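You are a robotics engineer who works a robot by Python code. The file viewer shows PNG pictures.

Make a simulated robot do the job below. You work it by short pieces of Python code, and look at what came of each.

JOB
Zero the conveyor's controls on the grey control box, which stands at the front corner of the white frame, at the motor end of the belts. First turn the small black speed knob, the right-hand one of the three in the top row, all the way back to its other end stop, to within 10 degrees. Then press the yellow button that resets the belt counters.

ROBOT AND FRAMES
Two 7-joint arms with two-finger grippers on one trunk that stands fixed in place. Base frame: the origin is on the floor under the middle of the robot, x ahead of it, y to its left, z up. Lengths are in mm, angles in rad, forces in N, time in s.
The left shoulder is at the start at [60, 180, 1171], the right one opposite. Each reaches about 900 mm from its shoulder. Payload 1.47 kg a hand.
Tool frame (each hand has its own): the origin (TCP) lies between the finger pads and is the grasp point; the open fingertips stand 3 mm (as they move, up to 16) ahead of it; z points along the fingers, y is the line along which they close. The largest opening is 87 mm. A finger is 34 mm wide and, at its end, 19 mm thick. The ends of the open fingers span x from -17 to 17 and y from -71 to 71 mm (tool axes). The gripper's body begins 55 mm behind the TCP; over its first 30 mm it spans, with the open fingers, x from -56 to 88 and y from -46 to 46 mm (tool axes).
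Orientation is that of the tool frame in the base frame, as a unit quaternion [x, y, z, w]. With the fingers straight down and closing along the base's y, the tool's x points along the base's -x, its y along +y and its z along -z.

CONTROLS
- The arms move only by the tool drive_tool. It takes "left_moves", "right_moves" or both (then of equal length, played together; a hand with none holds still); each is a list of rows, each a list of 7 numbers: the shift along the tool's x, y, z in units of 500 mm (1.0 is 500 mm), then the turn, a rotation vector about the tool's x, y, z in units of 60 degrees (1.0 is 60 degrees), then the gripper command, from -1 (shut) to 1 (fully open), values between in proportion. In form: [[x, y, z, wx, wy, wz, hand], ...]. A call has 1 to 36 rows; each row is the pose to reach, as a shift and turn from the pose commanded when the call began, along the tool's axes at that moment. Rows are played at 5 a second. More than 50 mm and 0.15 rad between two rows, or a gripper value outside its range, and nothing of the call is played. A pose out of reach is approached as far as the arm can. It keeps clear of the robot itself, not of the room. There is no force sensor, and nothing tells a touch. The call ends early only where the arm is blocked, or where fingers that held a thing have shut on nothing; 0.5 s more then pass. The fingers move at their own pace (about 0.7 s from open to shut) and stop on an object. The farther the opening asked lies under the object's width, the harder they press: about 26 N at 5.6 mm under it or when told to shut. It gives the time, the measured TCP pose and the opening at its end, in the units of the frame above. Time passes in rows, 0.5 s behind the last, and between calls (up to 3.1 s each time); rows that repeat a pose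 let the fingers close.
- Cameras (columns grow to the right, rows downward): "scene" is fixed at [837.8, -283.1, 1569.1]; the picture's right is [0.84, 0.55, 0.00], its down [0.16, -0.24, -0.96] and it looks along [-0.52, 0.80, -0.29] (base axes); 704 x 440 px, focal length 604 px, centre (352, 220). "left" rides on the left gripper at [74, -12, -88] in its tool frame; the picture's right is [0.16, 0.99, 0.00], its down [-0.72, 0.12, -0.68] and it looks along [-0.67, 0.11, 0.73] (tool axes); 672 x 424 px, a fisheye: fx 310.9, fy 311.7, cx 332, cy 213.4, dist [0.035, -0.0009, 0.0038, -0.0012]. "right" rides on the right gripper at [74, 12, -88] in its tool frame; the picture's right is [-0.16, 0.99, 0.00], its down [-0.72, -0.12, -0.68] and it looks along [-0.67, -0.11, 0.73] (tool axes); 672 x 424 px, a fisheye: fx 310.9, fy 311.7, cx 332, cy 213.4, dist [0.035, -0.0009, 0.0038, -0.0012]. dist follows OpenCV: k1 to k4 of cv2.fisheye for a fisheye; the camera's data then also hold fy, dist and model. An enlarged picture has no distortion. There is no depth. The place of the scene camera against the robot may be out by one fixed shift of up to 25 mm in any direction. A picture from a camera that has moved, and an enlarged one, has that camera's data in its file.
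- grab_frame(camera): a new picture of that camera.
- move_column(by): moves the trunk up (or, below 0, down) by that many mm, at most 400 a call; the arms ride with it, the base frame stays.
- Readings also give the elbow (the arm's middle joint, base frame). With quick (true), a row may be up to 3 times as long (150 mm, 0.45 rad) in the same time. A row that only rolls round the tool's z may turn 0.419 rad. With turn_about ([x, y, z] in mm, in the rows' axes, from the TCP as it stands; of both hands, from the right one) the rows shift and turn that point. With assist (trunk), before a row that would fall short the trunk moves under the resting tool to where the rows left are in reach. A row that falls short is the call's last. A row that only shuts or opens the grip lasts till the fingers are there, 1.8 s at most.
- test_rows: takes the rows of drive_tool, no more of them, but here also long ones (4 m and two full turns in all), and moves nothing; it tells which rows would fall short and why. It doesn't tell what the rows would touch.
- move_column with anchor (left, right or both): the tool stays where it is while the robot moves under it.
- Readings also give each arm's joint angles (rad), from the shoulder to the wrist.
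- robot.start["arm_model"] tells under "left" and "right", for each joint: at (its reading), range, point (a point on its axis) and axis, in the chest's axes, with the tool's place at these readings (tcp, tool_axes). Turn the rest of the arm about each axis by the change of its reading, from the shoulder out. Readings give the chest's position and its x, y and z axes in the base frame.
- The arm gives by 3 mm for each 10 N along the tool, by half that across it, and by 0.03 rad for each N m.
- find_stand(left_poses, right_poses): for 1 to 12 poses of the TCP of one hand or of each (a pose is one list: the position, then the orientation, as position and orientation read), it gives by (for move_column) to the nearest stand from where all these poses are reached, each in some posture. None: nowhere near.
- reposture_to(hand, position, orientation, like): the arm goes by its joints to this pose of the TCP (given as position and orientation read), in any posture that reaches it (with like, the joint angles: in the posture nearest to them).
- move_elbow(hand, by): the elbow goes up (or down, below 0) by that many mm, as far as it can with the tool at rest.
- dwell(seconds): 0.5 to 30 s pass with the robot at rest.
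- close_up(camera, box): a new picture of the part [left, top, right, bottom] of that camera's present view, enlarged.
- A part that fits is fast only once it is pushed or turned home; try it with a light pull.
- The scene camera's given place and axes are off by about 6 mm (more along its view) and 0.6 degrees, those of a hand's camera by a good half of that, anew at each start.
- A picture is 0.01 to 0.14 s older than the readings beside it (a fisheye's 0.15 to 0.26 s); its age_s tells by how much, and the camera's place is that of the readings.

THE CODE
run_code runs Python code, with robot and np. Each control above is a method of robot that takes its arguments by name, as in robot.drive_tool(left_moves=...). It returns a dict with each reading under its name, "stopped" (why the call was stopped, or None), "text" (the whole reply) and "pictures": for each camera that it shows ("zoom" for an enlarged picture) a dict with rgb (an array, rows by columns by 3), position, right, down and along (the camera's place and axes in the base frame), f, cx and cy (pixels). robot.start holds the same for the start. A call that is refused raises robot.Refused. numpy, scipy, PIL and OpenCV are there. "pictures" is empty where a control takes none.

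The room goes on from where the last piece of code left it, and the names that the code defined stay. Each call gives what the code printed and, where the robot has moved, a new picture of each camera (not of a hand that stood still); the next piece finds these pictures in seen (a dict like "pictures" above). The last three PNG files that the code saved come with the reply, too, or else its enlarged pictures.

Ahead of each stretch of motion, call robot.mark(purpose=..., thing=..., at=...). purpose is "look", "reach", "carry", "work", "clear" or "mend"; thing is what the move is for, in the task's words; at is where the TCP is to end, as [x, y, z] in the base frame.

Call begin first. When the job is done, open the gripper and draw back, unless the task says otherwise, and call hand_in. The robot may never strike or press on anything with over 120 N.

Request:
begin()

```text
The code runs in /workdir/runs/start0.
time: 0.0
left_position: [288.1, 437.4, 1400.3]
left_orientation: [0.0, 1.0, 0.001, 0.0]
left_grip_width: 86.8
left_joint angles: [0.438, -0.284, 0.023, 1.588, -0.314, 1.686, -0.475]
left_elbow: [3.2, 277.3, 1518.8]
right_position: [392.7, 21.3, 1413.0]
right_orientation: [0.0, 1.0, 0.0, -0.001]
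right_grip_width: 86.7
right_joint angles: [-0.452, 0.3, 0.452, 1.407, -0.347, 1.738, 0.894]
right_elbow: [179.5, -224.7, 1513.6]
trunk travel left (down, up): [-170.0, 60.0]
chest position: [29.7, -0.4, 1170.6]
chest axes: [[1.0, 0.0, 0.0], [0.0, 1.0, 0.0], [0.0, 0.0, 1.0]]
at 0 s; pictures: scene, right, left
```

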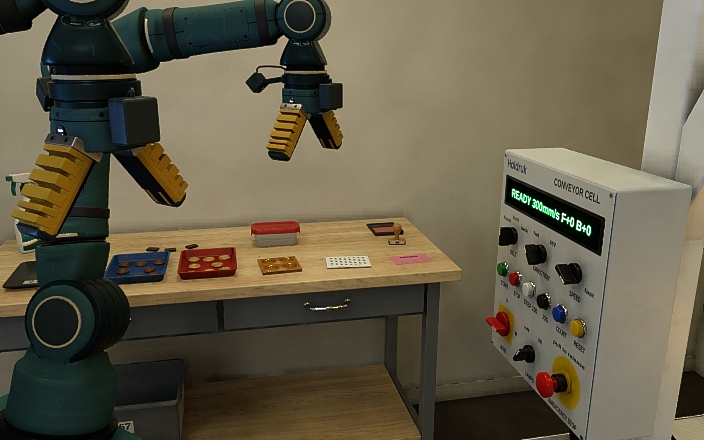

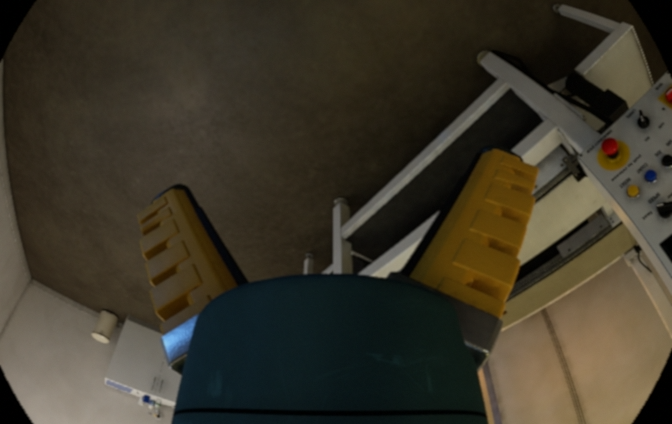

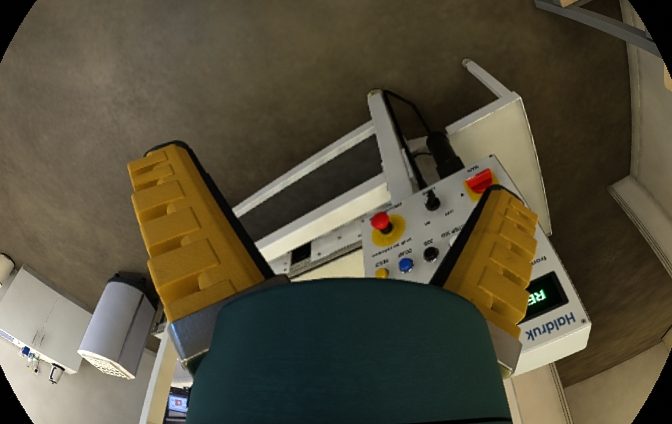

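```python
from PIL import Image
import cv2
print(robot.start.keys())
print(robot.start['arm_model'])
for k,p in robot.start['pictures'].items():
    print(k,{a:b for a,b in p.items() if a!='rgb'})
r=robot.close_up(camera='scene',box=[470,140,704,440])
z=r['pictures']['zoom']; print({a:b for a,b in z.items() if a!='rgb'}, z['rgb'].shape)
r=robot.close_up(camera='scene',box=[530,240,620,310])
z=r['pictures']['zoom']; print({a:b for a,b in z.items() if a!='rgb'}, z['rgb'].shape)
```

```text
dict_keys(['stopped', 'text', 'time', 'left_position', 'left_orientation', 'left_grip_width', 'left_joint angles', 'left_elbow', 'right_position', 'right_orientation', 'right_grip_width', 'right_joint angles', 'right_elbow', 'trunk travel left (down, up)', 'chest position', 'chest axes', 'pictures', 'arm_model'])
{'left': {'at': [0.43808, -0.28379, 0.02339, 1.58773, -0.31486, 1.68581, -0.4756], 'range': [[-2.25147, 2.25147], [-1.46608, 2.05949], [-2.56563, 2.56563], [0.03491, 2.56563], [-2.86234, 2.86234], [-2.00713, 2.00713], [-3.00197, 3.00197]], 'point': [[30.0, 122.9, -155.6], [30.0, 179.7, 0.0], [2.3, 203.5, 102.9], [-29.3, 276.1, 348.0], [56.7, 333.5, 395.8], [258.5, 437.4, 422.0], [258.5, 437.4, 352.0]], 'axis': [[0.0, 0.3429, 0.9394], [-0.4242, 0.8507, -0.3105], [0.2535, -0.2177, -0.9425], [-0.4037, 0.8616, -0.3076], [-0.8832, -0.4547, -0.1147], [-0.4578, 0.8891, 0.0001], [0.0002, 0.0, 1.0]], 'slides': [False, False, False, False, False, False, False], 'tcp': [258.5, 437.4, 229.6], 'tool_axes': [[-1.0, 0.0001, 0.0002], [0.0001, 1.0, 0.0], [-0.0002, 0.0, -1.0]]}, 'right': {'at': [-0.45221, 0.30055, 0.45169, 1.40639, -0.3475, 1.73852, 0.89378], 'range': [[-2.25147, 2.25147], [-1.46608, 2.05949], [-2.56563, 2.56563], [0.03491, 2.56563], [-2.86234, 2.86234], [-2.00713, 2.00713], [-3.00197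, 3.00197]], 'point': [[30.0, -122.9, -155.6], [30.0, -179.7, 0.0], [59.1, -202.2, 102.8], [148.8, -224.2, 343.3], [221.5, -154.2, 396.0], [362.7, 21.3, 434.2], [362.7, 21.3, 364.2]], 'axis': [[0.0, 0.3429, -0.9394], [-0.4369, 0.845, 0.3084], [0.2663, -0.206, 0.9416], [-0.7681, 0.5449, 0.3364], [0.6181, 0.7681, 0.1672], [-0.7792, 0.6268, 0.0006], [-0.0004, 0.0005, -1.0]], 'slides': [False, False, False, False, False, False, False], 'tcp': [362.7, 21.4, 241.8], 'tool_axes': [[-1.0, 0.0005, 0.0004], [0.0005, 1.0, 0.0005], [-0.0004, 0.0005, -1.0]]}}
scene {'position': array([ 837.8, -283.1, 1569.1]), 'right': array([0.8364, 0.5482, 0.    ]), 'down': array([ 0.1585, -0.2418, -0.9573]), 'along': array([-0.5248,  0.8006, -0.2891]), 'f': 604.4, 'cx': 352.0, 'cy': 220.0, 'age_s': 0.046}
right {'position': array([ 317.2,   34. , 1500.1]), 'right': array([0.1573, 0.9876, 0.0016]), 'down': array([ 0.7242, -0.1165,  0.6797]), 'along': array([ 0.6714, -0.1058, -0.7335]), 'f': 310.9, 'cx': 332.0, 'cy': 213.4, 'fy': 311.7, 'dist': array([ 0.035 , -0.0009,  0.0038, -0.0012]), 'model': 'fisheye', 'age_s': 0.223}
left {'position': array([ 214.6,  427.5, 1487.8]), 'right': array([-0.1576,  0.9876, -0.0016]), 'down': array([0.7232, 0.1165, 0.6807]), 'along': array([ 0.6724,  0.1061, -0.7326]), 'f': 310.9, 'cx': 332.0, 'cy': 213.4, 'fy': 311.7, 'dist': array([ 0.035 , -0.0009,  0.0038, -0.0012]), 'model': 'fisheye', 'age_s': 0.256}
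{'position': array([ 837.8, -283.1, 1569.1]), 'right': array([0.8364, 0.5482, 0.    ]), 'down': array([ 0.1585, -0.2418, -0.9573]), 'along': array([-0.5248,  0.8006, -0.2891]), 'f': 886.5, 'cx': 187.7, 'cy': 117.3, 'age_s': 0.046} (440, 704, 3)
{'position': array([ 837.8, -283.1, 1569.1]), 'right': array([0.8364, 0.5482, 0.    ]), 'down': array([ 0.1585, -0.2418, -0.9573]), 'along': array([-0.5248,  0.8006, -0.2891]), 'f': 3799.4, 'cx': -1049.7, 'cy': -125.7, 'age_s': 0.046} (440, 704, 3)
at 0 s; pictures: 002_zoom.png, 003_zoom.png
```

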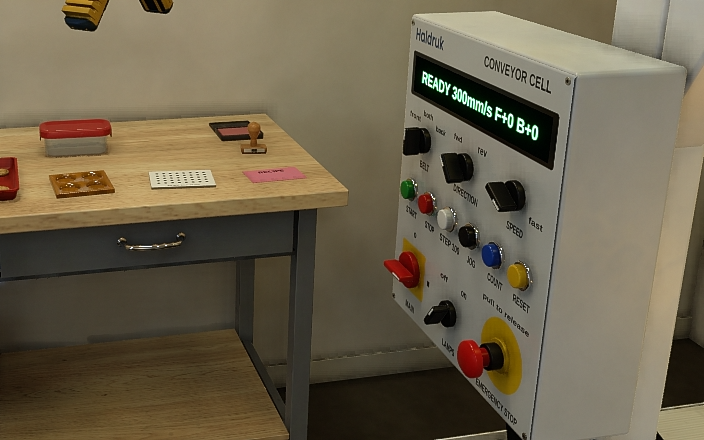

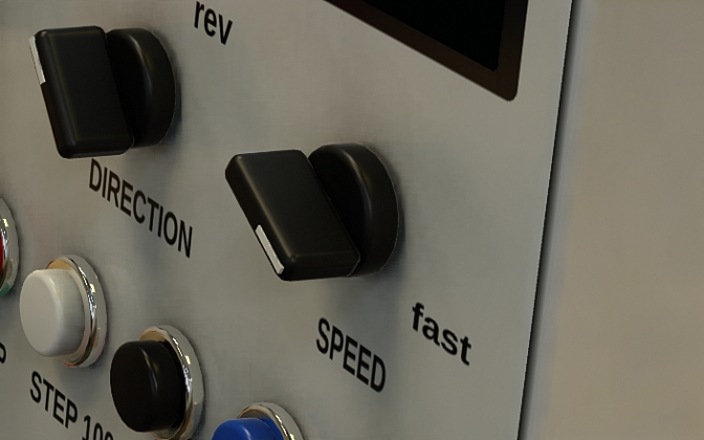

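```python
def info(z): return {a:b for a,b in z.items() if a!='rgb'}
Z={}
def zoom(cam,box,name):
    r=robot.close_up(camera=cam,box=box); z=r['pictures']['zoom']; Z[name]=z
    Image.fromarray(z['rgb']).save(name+'.png'); print(name,info(z),z['rgb'].shape); return z
zoom('left',[350,140,610,380],'l0')
zoom('right',[572,70,672,260],'r0')
zoom('scene',[480,210,620,380],'s0');
```

```text
l0 {'position': array([ 214.6,  427.5, 1487.8]), 'right': array([-0.1576,  0.9876, -0.0016]), 'down': array([0.7232, 0.1165, 0.6807]), 'along': array([ 0.6724,  0.1061, -0.7326]), 'f': 520.3, 'cx': -30.6, 'cy': 209.1, 'age_s': 0.256} (672, 672, 3)
r0 {'position': array([ 317.2,   34. , 1500.1]), 'right': array([0.1573, 0.9876, 0.0016]), 'down': array([ 0.7242, -0.1165,  0.6797]), 'along': array([ 0.6714, -0.1058, -0.7335]), 'f': 281.7, 'cx': 67.8, 'cy': 603.9, 'age_s': 0.223} (672, 672, 3)
s0 {'position': array([ 837.8, -283.1, 1569.1]), 'right': array([0.8364, 0.5482, 0.    ]), 'down': array([ 0.1585, -0.2418, -0.9573]), 'along': array([-0.5248,  0.8006, -0.2891]), 'f': 1564.4, 'cx': -160.5, 'cy': 25.9, 'age_s': 0.046} (440, 704, 3)
at 0 s; pictures: l0.png, r0.png, s0.png
```

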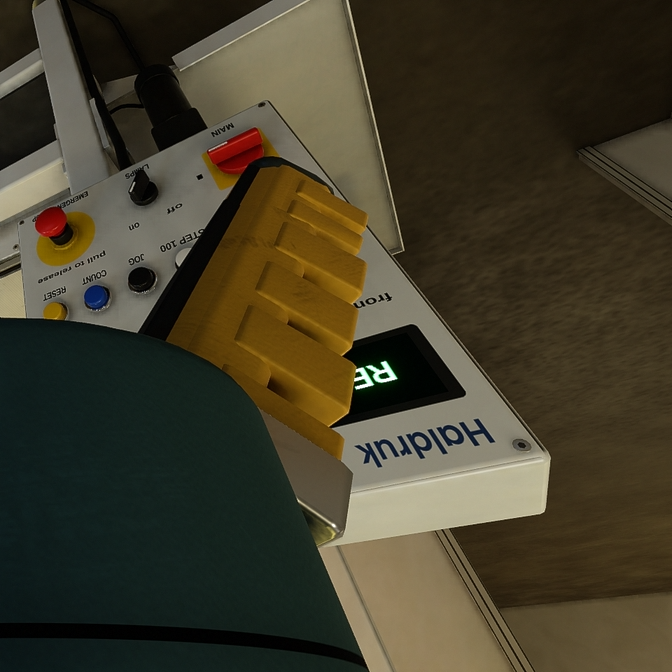

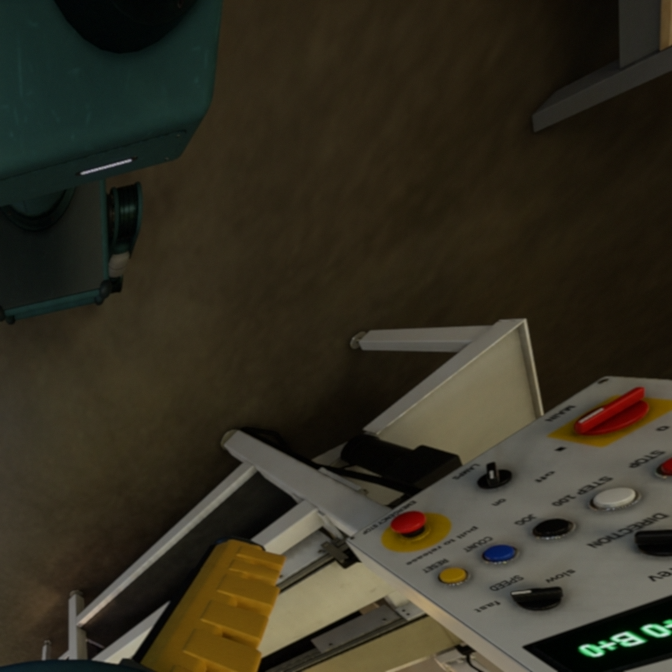

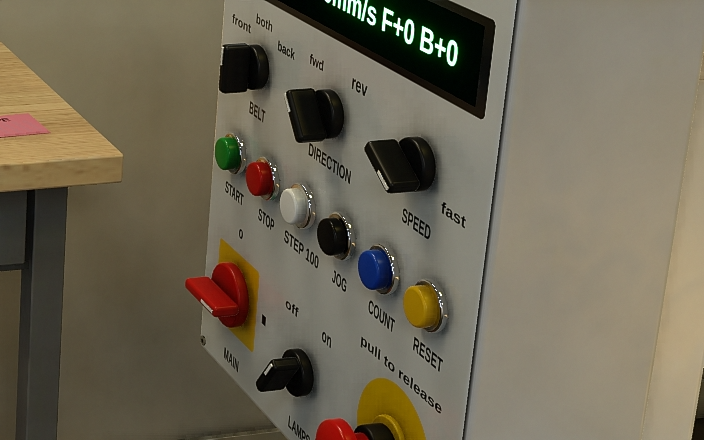

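```python
zoom('left',[355,195,455,290],'l1')
zoom('right',[596,130,672,235],'r1')
zoom('scene',[530,300,620,410],'s1');
```

```text
l1 {'position': array([ 214.6,  427.5, 1487.8]), 'right': array([-0.1576,  0.9876, -0.0016]), 'down': array([0.7232, 0.1165, 0.6807]), 'along': array([ 0.6724,  0.1061, -0.7326]), 'f': 1925.9, 'cx': -142.9, 'cy': 142.6, 'age_s': 0.256} (672, 672, 3)
r1 {'position': array([ 317.2,   34. , 1500.1]), 'right': array([0.1573, 0.9876, 0.0016]), 'down': array([ 0.7242, -0.1165,  0.6797]), 'along': array([ 0.6714, -0.1058, -0.7335]), 'f': 932.5, 'cx': -1019.2, 'cy': 491.0, 'age_s': 0.223} (672, 672, 3)
s1 {'position': array([ 837.8, -283.1, 1569.1]), 'right': array([0.8364, 0.5482, 0.    ]), 'down': array([ 0.1585, -0.2418, -0.9573]), 'along': array([-0.5248,  0.8006, -0.2891]), 'f': 2417.8, 'cx': -540.0, 'cy': -320.0, 'age_s': 0.046} (440, 704, 3)
at 0 s; pictures: l1.png, r1.png, s1.png
```

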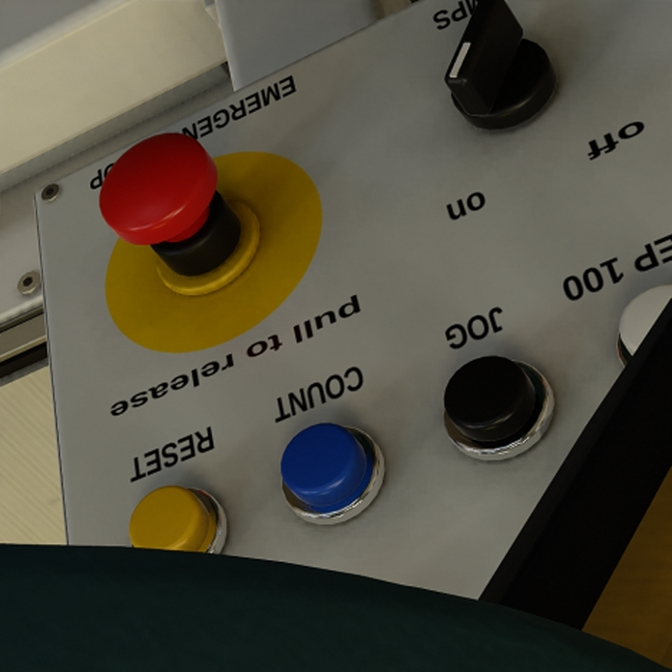

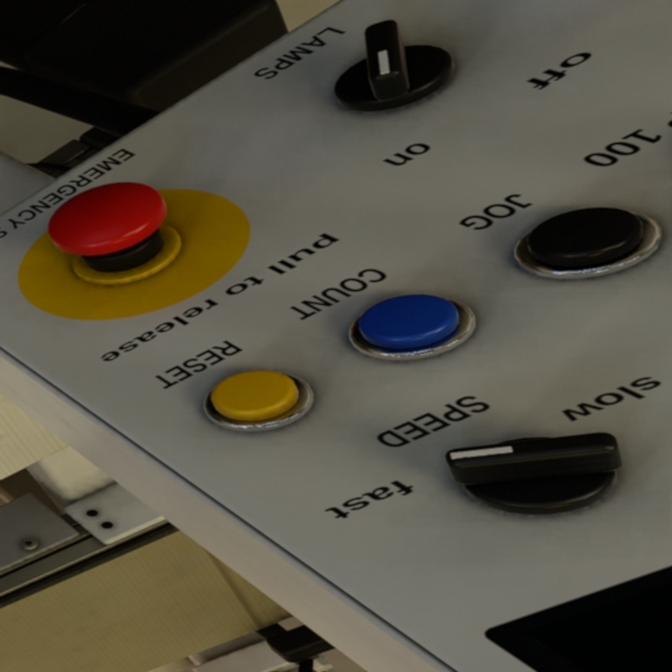

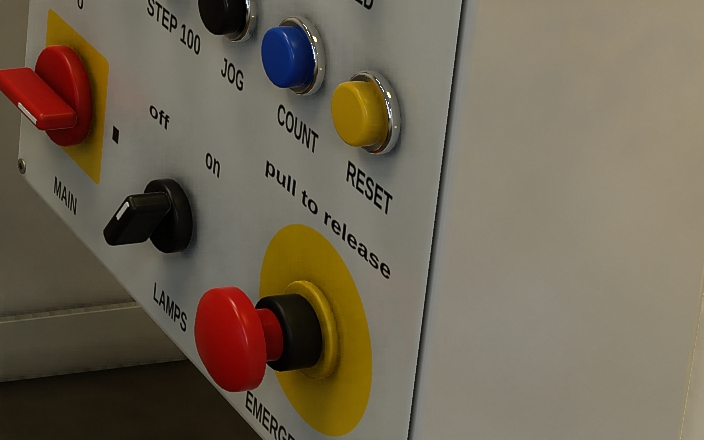

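```python
def ray(z,u,v):
    if z.get('model')=='fisheye':
        K=np.array([[z['f'],0,z['cx']],[0,z['fy'],z['cy']],[0,0,1.]])
        x,y=cv2.fisheye.undistortPoints(np.array([[[u,v]]],float),K,np.array(z['dist']))[0,0]
    else:
        x,y=(u-z['cx'])/z['f'],(v-z['cy'])/z['f']
    d=z['along']+x*z['right']+y*z['down']; return np.array(z['position'],float),d/np.linalg.norm(d)
def tri(obs):
    A=np.zeros((3,3));b=np.zeros(3);R=[]
    for n,u,v in obs:
        o,d=ray(Z[n],u,v);M=np.eye(3)-np.outer(d,d);A+=M;b+=M@o;R.append((o,M))
    p=np.linalg.solve(A,b);return p,[round(float(np.linalg.norm(M@(p-o))),1) for o,M in R]
def proj(z,p):
    d=np.array(p,float)-z['position'];x,y,w=d@z['right'],d@z['down'],d@z['along']
    if z.get('model')=='fisheye':
        r=np.hypot(x,y);th=np.arctan2(r,w);k=z['dist'];td=th*(1+k[0]*th**2+k[1]*th**4+k[2]*th**6+k[3]*th**8)
        return np.array([z['cx']+z['f']*td*x/r,z['cy']+z['fy']*td*y/r])
    return np.array([z['cx']+z['f']*x/w,z['cy']+z['f']*y/w])
Z['sA']=dict(Z['s1'],f=886.5,cx=187.7,cy=117.3)
Z['sA']['cx']=None
zoom('scene',[470,140,704,440],'sA')
zoom('scene',[530,240,620,310],'sB')
C={'on':[('l1',466,207),('r1',407,154),('s1',212.5,165)],
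'off':[('l1',616,141),('r1',560,71),('s1',160,117)],
'JOG':[('l1',474,328),('r1',496,212),('s1',232,74)],
'COUNT':[('l1',320,393),('r1',338,293),('s1',297,129)],
'RESET':[('l1',172,453),('r1',198,364),('s1',369,187)],
'yel':[('l1',166,517),('r1',253,394),('s1',350,114)],
'blu':[('l1',318,456),('r1',408,318),('s1',279,57)],
'SPEED':[('r1',433,422),('sB',351,355)],
'fast':[('r1',370,499),('sB',442,335)],
'scrBL':[('l0',262,104),('s1',21,165),('r0',603,380)],
'scrTL':[('l0',521,445),('sA',414,22)],
'scrBR':[('l1',51,191),('sA',525,436)],
'mark':[('r1',481,452),('sB',269,249)],
}
P={}
for k,o in C.items():
    P[k],e=tri(o);print(k,P[k].round(1),e, tri(o[:2])[0].round(1) if len(o)>2 else '')
```

```text
sA {'position': array([ 837.8, -283.1, 1569.1]), 'right': array([0.8364, 0.5482, 0.    ]), 'down': array([ 0.1585, -0.2418, -0.9573]), 'along': array([-0.5248,  0.8006, -0.2891]), 'f': 886.5, 'cx': 187.7, 'cy': 117.3, 'age_s': 0.046} (440, 704, 3)
sB {'position': array([ 837.8, -283.1, 1569.1]), 'right': array([0.8364, 0.5482, 0.    ]), 'down': array([ 0.1585, -0.2418, -0.9573]), 'along': array([-0.5248,  0.8006, -0.2891]), 'f': 3799.4, 'cx': -1049.7, 'cy': -125.7, 'age_s': 0.046} (440, 704, 3)
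on [ 599.   674.3 1069.3] [3.6, 5.5, 2.7] [ 607.7  683.5 1059.6]
off [ 565.7  708.1 1069.1] [3.7, 5.7, 2.8] [ 574.   718.3 1059.6]
JOG [ 604.5  668.  1115.5] [3.9, 5.7, 2.8] [ 613.7  677.2 1106.1]
COUNT [ 640.6  633.4 1114.9] [4.0, 5.7, 2.8] [ 650.4  641.7 1105.6]
RESET [ 676.4  597.6 1115.1] [4.1, 5.5, 3.1] [ 686.   604.2 1106. ]
yel [ 668.6  589.2 1146.9] [4.9, 6.4, 3.6] [ 679.7  596.9 1137.1]
blu [ 632.4  624.6 1147.1] [4.4, 5.8, 3.2] [ 641.8  632.4 1138.2]
SPEED [ 658.2  603.8 1193. ] [1.7, 1.7] 
fast [ 682.2  580.6 1212. ] [2.2, 2.2] 
scrBL [473.3 798.3 978.7] [3.6, 3.1, 5.7] [470.2 800.3 977.3]
scrTL [ 470.3  797.6 1359.1] [1.8, 1.8] 
scrBR [697.5 577.2 977.1] [1.3, 1.3] 
mark [ 642.8  576.2 1225.9] [2.3, 2.3]
at 0 s; pictures: sA.png, sB.png
```

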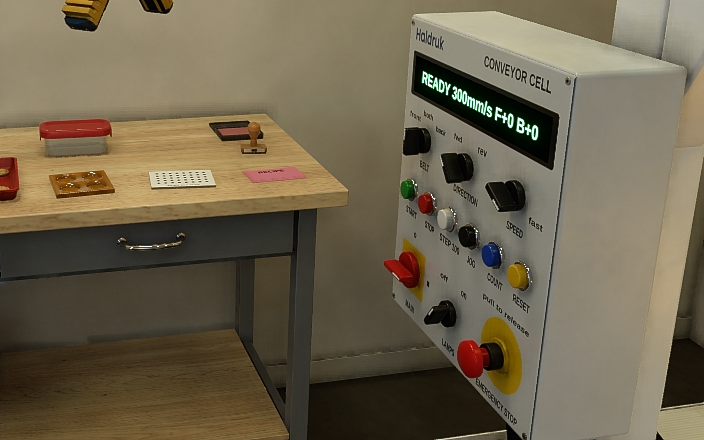

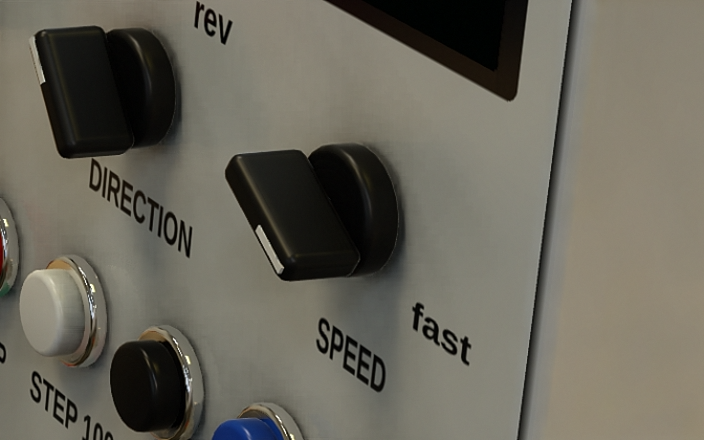

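```python
from scipy.spatial.transform import Rotation as Rot
from scipy.optimize import least_squares
flat=['on','off','JOG','COUNT','RESET','scrBL','scrTL','scrBR']
X=np.array([P[k] for k in flat]);c=X.mean(0)
u_,s_,vt=np.linalg.svd(X-c);print(vt[2],s_)
u_,s_,vt=np.linalg.svd((X-c)[:,:2]);n=np.r_[vt[1],0];n*=np.sign(n[0]);print(n,np.degrees(np.arctan2(n[1],n[0])),c@n)
up=np.array([0,0,1.]);ur=np.cross(n,up)
def rect(z,c0,half=90,s=3.5,off=0):
    N=int(2*half*s);a=(np.arange(N)-N/2)/s
    U,V=np.meshgrid(a,-a);pts=c0+U[...,None]*ur+V[...,None]*up-off*n
    d=pts-z['position'];x,y,w=d@z['right'],d@z['down'],d@z['along']
    return cv2.remap(z['rgb'],(z['cx']+z['f']*x/w).astype(np.float32),(z['cy']+z['f']*y/w).astype(np.float32),cv2.INTER_CUBIC)
def onplane(z,u,v,d0):
    o,d=ray(z,u,v);return o+d*(d0-o@n)/(d@n)
d0=c@n
cs=onplane(Z['sB'],351,355,d0)+35*up; cr=onplane(Z['r1'],433,422,d0)+35*up
print(cs,cr)
Image.fromarray(np.hstack([rect(Z['sB'],cs),rect(Z['r1'],cr)])).save('rect.png')
```

```text
[0.70127968 0.71285499 0.00667629] [369.83616932 247.85026662   1.27671747]
[ 0.69947622  0.71465588 -0.        ] 45.615004223419874 900.5838812571698
[ 655.66309527  618.42790965 1223.66666032] [ 662.91166025  611.33330796 1222.03576171]
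at 0 s; pictures: rect.png
```

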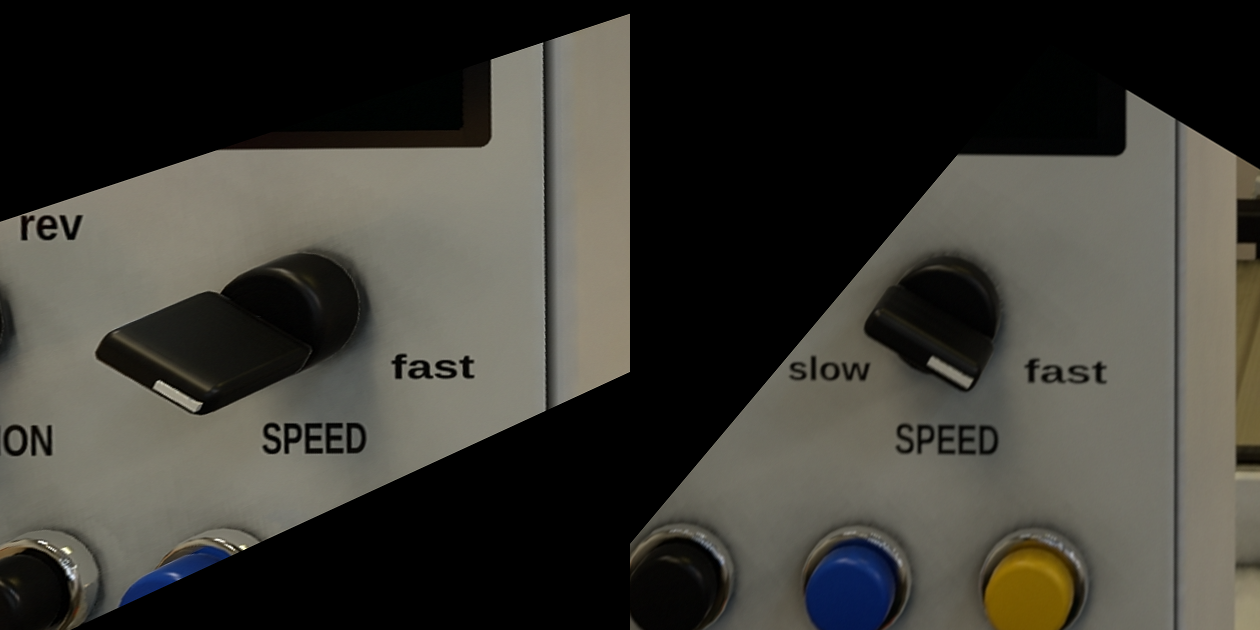

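```python
AM=robot.start['arm_model']['left'];chest=np.array(robot.start['chest position'])
def fk(q,full=False):
    R=np.eye(3);t=np.zeros(3);pts=[]
    for i in range(7):
        a=np.array(AM['axis'][i]);p=np.array(AM['point'][i]);pts.append(R@p+t+chest)
        Ri=Rot.from_rotvec(a/np.linalg.norm(a)*(q[i]-AM['at'][i])).as_matrix()
        t=R@(p-Ri@p)+t;R=R@Ri
    pos=R@np.array(AM['tcp'])+t+chest;Rt=R@np.array(AM['tool_axes']).T
    return (pos,Rt,pts) if full else (pos,Rt)
lo,hi=np.array(AM['range']).T
def ik(p,R,q0,w=2.):
    def f(q):
        a,b=fk(q);return np.r_[a-p,300*Rot.from_matrix(b@R.T).as_rotvec(),w*(q-q0)]
    s=least_squares(f,np.clip(q0,lo+1e-3,hi-1e-3),bounds=(lo,hi));return s.x,np.linalg.norm(s.fun[:6])
def Rth(th):
    t=np.radians(th);x=np.cos(t)*up+np.sin(t)*ur;return np.column_stack([x,np.cross(n,x),n])
K0=(cs+cr)/2+3.5*up;print(K0)
p0=np.array(robot.start['left_position']);R0=Rot.from_quat(robot.start['left_orientation']).as_matrix()
ppre=K0-n*120
for th in (300,120):
    R1=Rth(th);rv=Rot.from_matrix(R0.T@R1).as_rotvec();print(th,np.degrees(np.linalg.norm(rv)),rv)
    q=np.array(AM['at'])
    for s in np.linspace(0,1,21)[1:]:
        q,e=ik(p0+s*(ppre-p0),R0@Rot.from_rotvec(s*rv).as_matrix(),q)
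        if round(s*20)%2==0:
            pts=fk(q,True)[2];print(round(s,2),q.round(2),round(e,1),'elbow',pts[3].round(),'wrist',pts[5].round())
```

```text
[ 659.28737776  614.8806088  1226.35121102]
300 111.33577819462829 [-1.64949699 -0.20933361  1.00562006]
0.1 [ 0.42 -0.27  0.07  1.65 -0.45  1.53 -0.49] 0.0 elbow [   7.  278. 1519.] wrist [ 311.  415. 1573.]
0.2 [ 0.41 -0.24  0.11  1.73 -0.6   1.38 -0.48] 0.0 elbow [  14.  281. 1519.] wrist [ 331.  394. 1547.]
0.3 [ 0.4  -0.22  0.14  1.81 -0.77  1.23 -0.45] 0.0 elbow [  24.  284. 1519.] wrist [ 349.  376. 1517.]
0.4 [ 0.41 -0.18  0.17  1.89 -0.96  1.08 -0.37] 0.0 elbow [  36.  288. 1519.] wrist [ 364.  362. 1482.]
0.5 [ 0.42 -0.13  0.18  1.96 -1.21  0.96 -0.25] 0.0 elbow [  53.  295. 1518.] wrist [ 378.  353. 1444.]
0.6 [ 0.43 -0.07  0.19  2.02 -1.52  0.89 -0.09] 0.0 elbow [  74.  304. 1514.] wrist [ 390.  349. 1403.]
0.7 [ 0.45  0.01  0.18  2.06 -1.86  0.86  0.11] 0.0 elbow [ 100.  315. 1508.] wrist [ 402.  350. 1359.]
0.8 [ 0.47  0.11  0.16  2.07 -2.2   0.9   0.29] 0.0 elbow [ 130.  330. 1497.] wrist [ 414.  358. 1315.]
0.9 [ 0.5   0.22  0.14  2.06 -2.51  0.98  0.42] 0.0 elbow [ 163.  346. 1480.] wrist [ 427.  372. 1270.]
1.0 [ 0.54  0.33  0.11  2.01 -2.78  1.07  0.5 ] 0.0 elbow [ 194.  364. 1456.] wrist [ 441.  392. 1226.]
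120 129.40053569760178 [ 0.222227   -1.75109375 -1.40888317]
0.1 [ 0.45 -0.29 -0.01  1.64 -0.22  1.48 -0.37] 0.0 elbow [  -2.  275. 1518.] wrist [ 283.  448. 1572.]
0.2 [ 0.46 -0.3  -0.05  1.72 -0.14  1.24 -0.28] 0.0 elbow [  -5.  274. 1518.] wrist [ 279.  454. 1546.]
0.3 [ 0.47 -0.3  -0.07  1.81 -0.06  0.99 -0.2 ] 0.0 elbow [  -6.  273. 1518.] wrist [ 278.  456. 1515.]
0.4 [ 0.48 -0.29 -0.09  1.9   0.02  0.71 -0.12] 0.0 elbow [  -4.  275. 1518.] wrist [ 281.  453. 1478.]
0.5 [ 0.46 -0.26 -0.11  2.    0.11  0.42 -0.07] 0.0 elbow [   6.  282. 1518.] wrist [ 290.  447. 1438.]
0.6 [ 0.35 -0.21 -0.21  2.07  0.24  0.1  -0.06] 0.0 elbow [  21.  298. 1514.] wrist [ 305.  438. 1396.]
0.7 [ 0.07 -0.12 -0.45  2.12  0.12 -0.22  0.2 ] 0.0 elbow [  48.  319. 1509.] wrist [ 328.  426. 1352.]
0.8 [ 0.07  0.02 -0.47  2.14  0.11 -0.53  0.41] 0.0 elbow [  99.  322. 1505.] wrist [ 358.  414. 1308.]
0.9 [ 0.08  0.18 -0.45  2.1   0.21 -0.8   0.55] 0.0 elbow [ 158.  322. 1493.] wrist [ 396.  402. 1266.]
1.0 [ 0.09  0.36 -0.42  2.01  0.36 -1.01  0.67] 0.0 elbow [ 217.  320. 1470.] wrist [ 441.  392. 1226.]
at 0 s; pictures: none, as the robot has not moved
```

```python
q0=np.array(AM['at'])
ppre=K0-n*115
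for seed in ([0.4,0.33,-0.05,2.0,0.3,-1.05,-2.5],[0.1,0.36,-0.42,2.0,0.3,-1.0,-2.4],[0.7,0.4,-0.1,2.0,0.0,-1.0,-2.2]):
    q1,e=ik(ppre,Rth(300),np.array(seed));print('q1',q1.round(2),e)
    for s in np.linspace(0,1,11):
        p,R,pts=fk(q0+s*(q1-q0),True)
        L=ppre-p0;dev=np.linalg.norm(np.cross(p-p0,L))/np.linalg.norm(L)
        print('  ',round(s,1),p.round(),'gap',round(d0-p@n),'dev',round(dev),'elbow',pts[3].round())
print(robot.find_stand(left_poses=[list(ppre)+list(Rot.from_matrix(Rth(300)).as_quat()),list(K0-28*n)+list(Rot.from_matrix(Rth(300)).as_quat()),list(P['yel'])+list(Rot.from_matrix(Rth(60)).as_quat())])['text'])
```

```text
q1 [ 0.39  0.34 -0.07  1.99  0.36 -1.04 -2.59] 0.0032306049112603963
   0.0 [ 288.  437. 1400.] gap 387 dev 0 elbow [   0.  276. 1519.]
   0.1 [ 354.  445. 1370.] gap 335 dev 15 elbow [  21.  286. 1518.]
   0.2 [ 415.  449. 1345.] gap 289 dev 31 elbow [  41.  296. 1517.]
   0.3 [ 470.  453. 1325.] gap 248 dev 47 elbow [  62.  306. 1514.]
   0.4 [ 517.  459. 1308.] gap 211 dev 59 elbow [  82.  314. 1510.]
   0.5 [ 554.  467. 1293.] gap 179 dev 66 elbow [ 103.  322. 1505.]
   0.6 [ 582.  479. 1279.] gap 152 dev 65 elbow [ 124.  330. 1498.]
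   0.7 [ 598.  493. 1266.] gap 130 dev 58 elbow [ 144.  336. 1490.]
   0.8 [ 603.  508. 1252.] gap 116 dev 43 elbow [ 165.  342. 1481.]
   0.9 [ 596.  522. 1239.] gap 111 dev 23 elbow [ 184.  347. 1471.]
   1.0 [ 579.  533. 1226.] gap 115 dev 0 elbow [ 204.  351. 1460.]
q1 [ 0.09  0.37 -0.43  1.99  0.36 -1.   -2.46] 0.0027898480005125554
   0.0 [ 288.  437. 1400.] gap 387 dev 0 elbow [   0.  276. 1519.]
   0.1 [ 352.  448. 1368.] gap 335 dev 11 elbow [  20.  289. 1517.]
   0.2 [ 411.  455. 1340.] gap 288 dev 23 elbow [  41.  301. 1515.]
   0.3 [ 465.  460. 1316.] gap 246 dev 36 elbow [  63.  310. 1512.]
   0.4 [ 511.  467. 1296.] gap 209 dev 45 elbow [  85.  318. 1508.]
   0.5 [ 549.  476. 1279.] gap 177 dev 50 elbow [ 108.  323. 1504.]
   0.6 [ 576.  488. 1263.] gap 149 dev 48 elbow [ 131.  326. 1498.]
   0.7 [ 592.  501. 1250.] gap 128 dev 41 elbow [ 154.  328. 1492.]
   0.8 [ 598.  514. 1239.] gap 115 dev 29 elbow [ 176.  327. 1485.]
   0.9 [ 593.  525. 1231.] gap 110 dev 15 elbow [ 199.  324. 1477.]
   1.0 [ 579.  533. 1226.] gap 115 dev 0 elbow [ 220.  319. 1468.]
q1 [ 0.44  0.34 -0.01  1.99  0.36 -1.05 -2.61] 0.01834630285305608
   0.0 [ 288.  437. 1400.] gap 387 dev 0 elbow [   0.  276. 1519.]
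   0.1 [ 354.  444. 1371.] gap 335 dev 15 elbow [  21.  286. 1518.]
   0.2 [ 415.  449. 1346.] gap 289 dev 32 elbow [  41.  296. 1517.]
   0.3 [ 470.  452. 1325.] gap 248 dev 48 elbow [  62.  305. 1514.]
   0.4 [ 518.  458. 1309.] gap 211 dev 61 elbow [  83.  314. 1510.]
   0.5 [ 556.  466. 1294.] gap 179 dev 68 elbow [ 103.  322. 1505.]
   0.6 [ 583.  477. 1281.] gap 152 dev 68 elbow [ 123.  330. 1498.]
   0.7 [ 599.  491. 1267.] gap 131 dev 60 elbow [ 144.  337. 1490.]
   0.8 [ 603.  507. 1254.] gap 116 dev 45 elbow [ 163.  344. 1481.]
   0.9 [ 596.  521. 1240.] gap 111 dev 24 elbow [ 183.  350. 1470.]
   1.0 [ 579.  533. 1226.] gap 115 dev 0 elbow [ 202.  355. 1458.]
by: 0.0
at 0 s; pictures: scene
```

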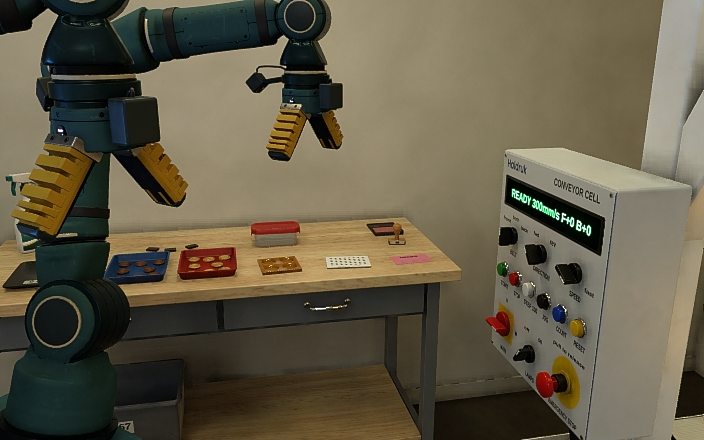

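```python
ppre=K0-n*100
q1,e=ik(ppre,Rth(300),np.array([0.25,0.36,-0.24,1.97,0.36,-1.02,-2.53]));print(q1.round(2),e)
robot.mark(purpose='reach',thing='small black speed knob',at=[float(x) for x in K0-28*n])
r=robot.reposture_to(hand='left',position=[float(x) for x in ppre],orientation=[float(x) for x in Rot.from_matrix(Rth(300)).as_quat()],like=[float(x) for x in q1])
print(r['text']);last=r
```

```text
[ 0.26  0.37 -0.24  1.94  0.35 -0.99 -2.53] 0.0009106887707664642
time: 4.2
left_position: [589.2, 542.9, 1227.1]
left_orientation: [0.43, 0.562, 0.701, 0.089]
left_grip_width: 86.8
left_joint angles: [0.25, 0.374, -0.25, 1.941, 0.349, -0.993, -2.522]
left_elbow: [217.3, 338.7, 1462.3]
right_position: [392.8, 21.4, 1412.9]
right_orientation: [0.0, 1.0, 0.0, -0.001]
right_grip_width: 86.7
right_joint angles: [-0.452, 0.3, 0.452, 1.408, -0.347, 1.737, 0.894]
right_elbow: [179.5, -224.7, 1513.6]
trunk travel left (down, up): [-170.0, 60.0]
chest position: [29.8, -0.2, 1170.9]
chest axes: [[1.0, 0.0, -0.0001], [0.0, 1.0, -0.0002], [0.0001, 0.0002, 1.0]]
at 4 s; pictures: scene, left
```

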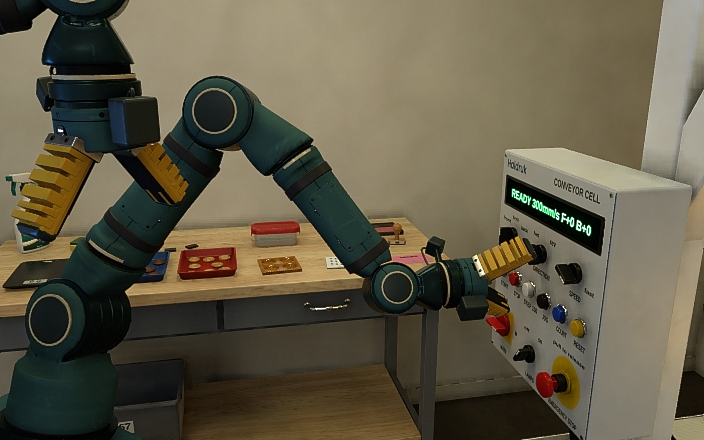

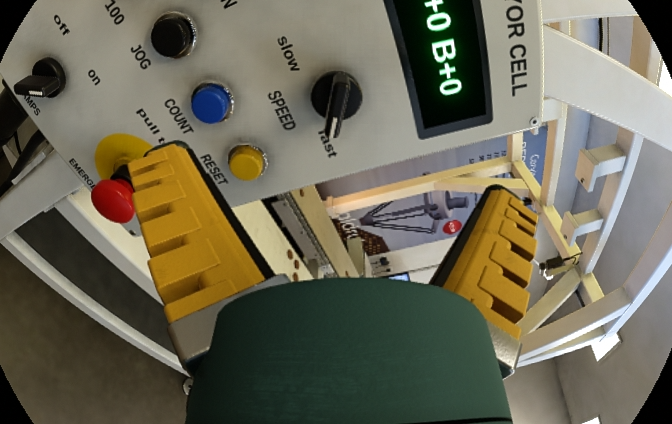

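```python
Z['lf2']=seen['left']
zoom('left',[260,25,400,170],'l2')
zoom('left',[20,0,290,230],'l3')
zoom('scene',[440,210,620,350],'s2');
```

```text
l2 {'position': array([ 478.8,  530.7, 1253.1]), 'right': array([ 0.2563, -0.2532,  0.9329]), 'down': array([ 0.0107, -0.9643, -0.2647]), 'along': array([ 0.9665,  0.0779, -0.2445]), 'f': 1216.0, 'cx': 345.1, 'cy': 841.9, 'age_s': 0.23} (672, 672, 3)
l3 {'position': array([ 478.8,  530.7, 1253.1]), 'right': array([ 0.2563, -0.2532,  0.9329]), 'down': array([ 0.0107, -0.9643, -0.2647]), 'along': array([ 0.9665,  0.0779, -0.2445]), 'f': 302.4, 'cx': 648.3, 'cy': 648.3, 'age_s': 0.23} (672, 672, 3)
s2 {'position': array([ 837.8, -283.1, 1569.1]), 'right': array([0.8364, 0.5482, 0.    ]), 'down': array([ 0.1585, -0.2418, -0.9573]), 'along': array([-0.5248,  0.8006, -0.2891]), 'f': 1899.7, 'cx': -207.4, 'cy': 31.4, 'age_s': 0.053} (440, 704, 3)
at 4 s; pictures: l2.png, l3.png, s2.png
```

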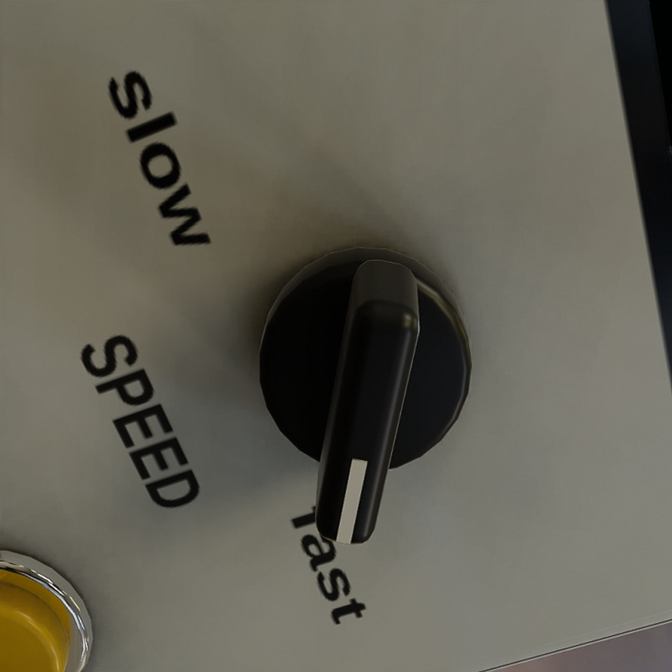

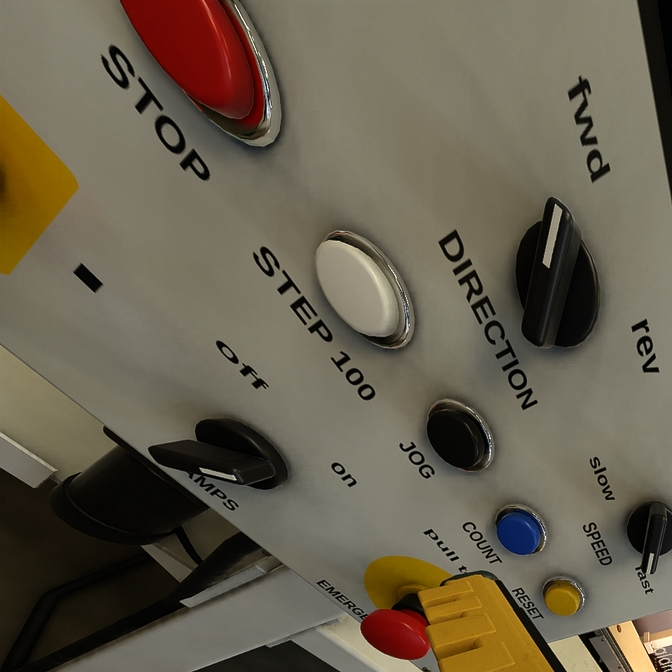

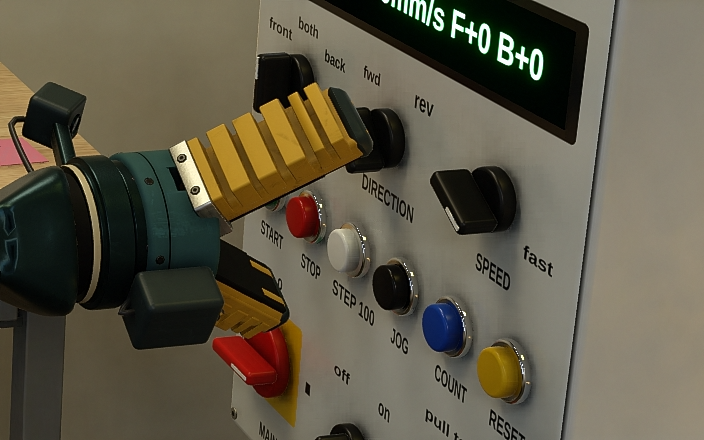

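```python
zoom('left',[150,65,290,205],'l4')
zoom('left',[110,125,300,340],'lfa')
zoom('left',[400,160,570,360],'lfb');
```

```text
l4 {'position': array([ 478.8,  530.7, 1253.1]), 'right': array([ 0.2563, -0.2532,  0.9329]), 'down': array([ 0.0107, -0.9643, -0.2647]), 'along': array([ 0.9665,  0.0779, -0.2445]), 'f': 1173.3, 'cx': 831.2, 'cy': 689.9, 'age_s': 0.23} (672, 672, 3)
lfa {'position': array([ 478.8,  530.7, 1253.1]), 'right': array([ 0.2563, -0.2532,  0.9329]), 'down': array([ 0.0107, -0.9643, -0.2647]), 'along': array([ 0.9665,  0.0779, -0.2445]), 'f': 783.4, 'cx': 728.9, 'cy': 270.8, 'age_s': 0.23} (672, 672, 3)
lfb {'position': array([ 478.8,  530.7, 1253.1]), 'right': array([ 0.2563, -0.2532,  0.9329]), 'down': array([ 0.0107, -0.9643, -0.2647]), 'along': array([ 0.9665,  0.0779, -0.2445]), 'f': 803.0, 'cx': -162.8, 'cy': 169.2, 'age_s': 0.23} (672, 672, 3)
at 4 s; pictures: l4.png, lfa.png, lfb.png
```

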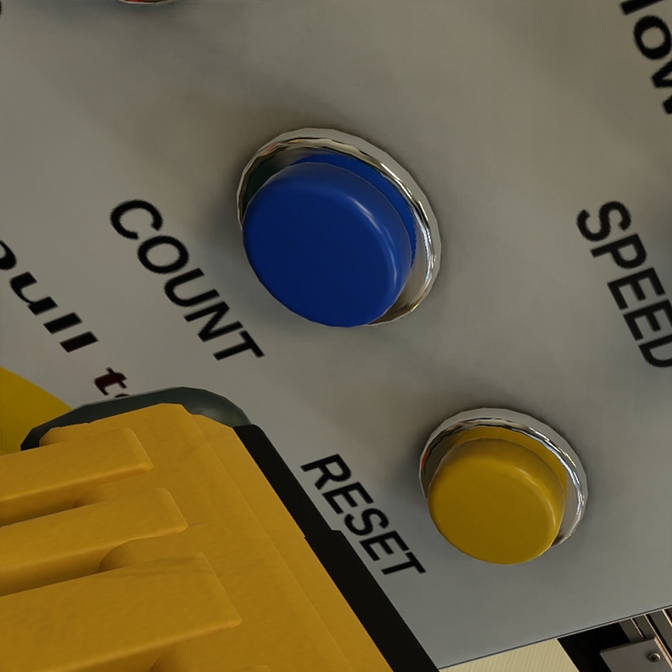

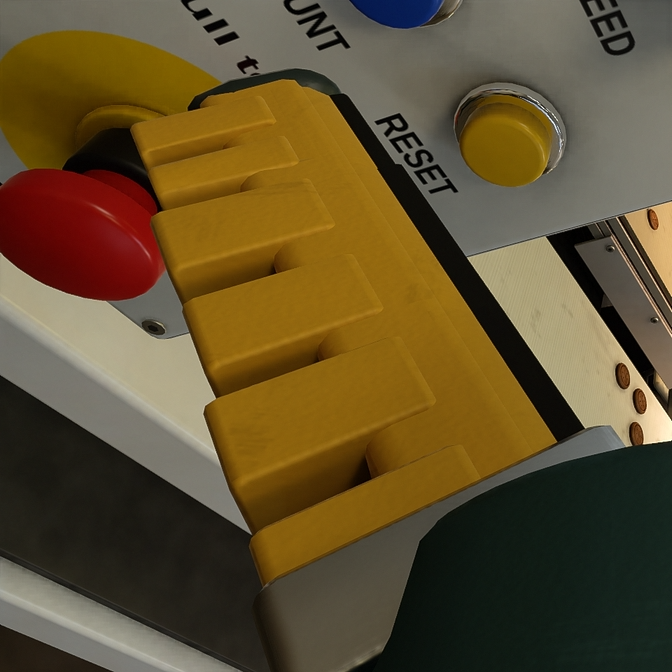

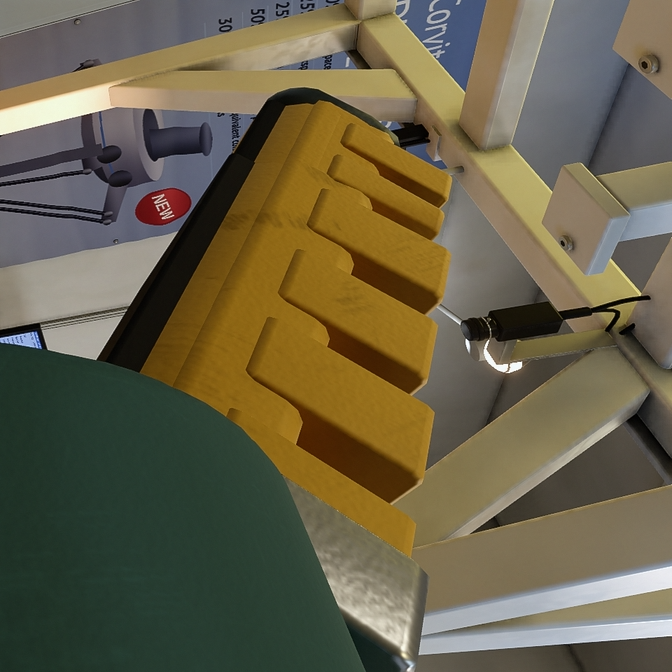

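```python
def pose(r,h='left'): return np.array(r[h+'_position'],float),Rot.from_quat(r[h+'_orientation']).as_matrix()
pT,RT=pose(last)
print('cam in tool',RT.T@(Z['l2']['position']-pT),RT.T@Z['l2']['right'],RT.T@Z['l2']['down'],RT.T@Z['l2']['along'])
print('cam in tool',R0.T@(Z['l1']['position']-p0),R0.T@Z['l1']['right'],R0.T@Z['l1']['down'],R0.T@Z['l1']['along'])
pairs=[((400,337),(272,318)),((436,404),(247,371)),((353,254),(299,250)),((383,311),(278,293)),((333,226),(307,224)),((299,164),(328,174)),((275,122),(341,143)),((405,166),(233,154))]
for a,b in pairs:
    out=[]
    for nm,uv in(('lfa',a),('lfb',b)):
        o,d=ray(Z[nm],*uv);o=RT.T@(o-pT);d=RT.T@d;out.append(o+d*(17-o[0])/d[0])
    print(out[0].round(1),out[1].round(1),'mid y',round((out[0][1]+out[1][1])/2,2))
C['on']+=[('l3',344,475)];C['off']+=[('l3',241,366)];C['JOG']+=[('l3',417,461)]
C['COUNT']+=[('l4',184,285)];C['RESET']+=[('l4',362,519)];C['yel']+=[('l4',492,508)];C['blu']+=[('l4',320,250)]
C['SPEED']+=[('l2',141,424)];C['mark']+=[('l2',352,502)];C['scrBR']+=[('lfa',153,327)]
C['slow']=[('l2',161,164),('r1',611,399)]
for k in C:
    o=[x for x in C[k] if x[0][0] in 'lr']
    if len(o)>1: p,e=tri(o);print(k,p.round(1),e,'n',round(p@n,1),'u',round(p@ur,1))
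```

```text
cam in tool [ 73.48218818 -12.80518846 -86.30987875] [ 0.15762682  0.98754972 -0.00129668] [-0.72601283  0.11495566 -0.67804545] [-0.66936625  0.10769973  0.73506496]
cam in tool [ 73.5         -9.72498038 -87.51962498] [0.1576     0.98759482 0.00357519] [-0.7232      0.11786117 -0.68046564] [-0.6724      0.10463459  0.73281073]
[ 17.  -33.9 -38.2] [ 17.   39.4 -38.5] mid y 2.75
[ 17.  -28.9 -45.2] [ 17.   34.1 -45. ] mid y 2.62
[ 17.  -41.3 -28.2] [ 17.   46.7 -28.6] mid y 2.7
[ 17.  -36.3 -35.3] [ 17.   41.5 -35.1] mid y 2.6
[ 17.  -44.6 -24.5] [ 17.   49.7 -24.3] mid y 2.55
[ 17.  -51.5 -15.1] [ 17.   56.8 -14.9] mid y 2.68
[ 17.  -56.9  -7.9] [17.  61.9 -8.2] mid y 2.51
[ 17.  -40.8 -13.1] [ 17.   45.1 -13.3] mid y 2.14
on [ 608.5  687.9 1059.9] [5.4, 2.4, 6.6] n 917.3 u -46.3
off [ 571.2  719.2 1063.9] [5.1, 4.7, 7.7] n 913.6 u -94.9
JOG [ 613.4  679.3 1108.6] [5.3, 2.6, 6.4] n 914.5 u -36.8
COUNT [ 651.6  644.1 1107.2] [5.2, 1.3, 5.6] n 916.1 u 15.2
RESET [ 687.4  606.1 1107.7] [5.1, 0.9, 5.3] n 914.0 u 67.3
yel [ 679.3  596.9 1140.7] [5.8, 1.6, 5.6] n 901.7 u 67.9
blu [ 641.6  633.4 1141.5] [5.7, 2.1, 6.3] n 901.4 u 15.5
SPEED [ 669.   622.6 1185.3] [3.9, 3.9] n 912.9 u 42.6
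scrBL [479.  809.7 968.7] [3.3, 3.3] n 913.7 u -224.1
scrBR [787.8 606.3 878.2] [1.8, 1.8] n 984.4 u 138.9
mark [ 650.5  590.5 1220.3] [3.8, 3.8] n 877.1 u 51.9
slow [ 642.5  644.2 1207. ] [4.6, 4.6] n 909.8 u 8.6
at 4 s; pictures: none, as the robot has not moved
```

```python
zoom('scene',[460,228,560,322],'s3')
pairs2=[((131,126),(451,174)),((151,215),(451,248)),((184,305),(438,326)),((205,408),(435,413)),((341,93),(273,96))]
for a,b in pairs2:
    out=[]
    for nm,uv in(('lfa',a),('lfb',b)):
        o,d=ray(Z[nm],*uv);o=RT.T@(o-pT);d=RT.T@d;out.append(o+d*(17-o[0])/d[0])
    print(out[0].round(1),out[1].round(1),'mid y',round((out[0][1]+out[1][1])/2,2))
im=Z['s3']['rgb'].copy()
for a,b in pairs+pairs2:
    out=[]
    for nm,uv in(('lfa',a),('lfb',b)):
        o,d=ray(Z[nm],*uv);o=RT.T@(o-pT);d=RT.T@d;out.append(o+d*(17-o[0])/d[0])
    y=(out[1][1]-out[0][1])/2;zz=(out[0][2]+out[1][2])/2
    for sy in(1,-1):
        uv=proj(Z['s3'],pT+RT@np.array([-17,sy*y,zz]));cv2.circle(im,tuple(int(round(x)) for x in uv),2,(255,0,255),-1)
Image.fromarray(im).resize((1408,880),Image.LANCZOS).save('s3o.png')
```

```text
s3 {'position': array([ 837.8, -283.1, 1569.1]), 'right': array([0.8364, 0.5482, 0.    ]), 'down': array([ 0.1585, -0.2418, -0.9573]), 'along': array([-0.5248,  0.8006, -0.2891]), 'f': 2829.3, 'cx': -387.6, 'cy': -37.4, 'age_s': 0.053} (440, 704, 3)
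[ 17.  -70.3 -12.1] [ 17.   75.3 -11.8] mid y 2.51
[ 17.  -61.2 -26. ] [ 17.   66.8 -25.5] mid y 2.79
[ 17.  -52.8 -37.1] [ 17.   58.  -37.3] mid y 2.6
[ 17.  -46.2 -47.7] [ 17.   51.4 -47.7] mid y 2.61
[ 17.  -52.3  -0.1] [17.  56.3  0.6] mid y 1.99
at 4 s; pictures: s3.png, s3o.png
```

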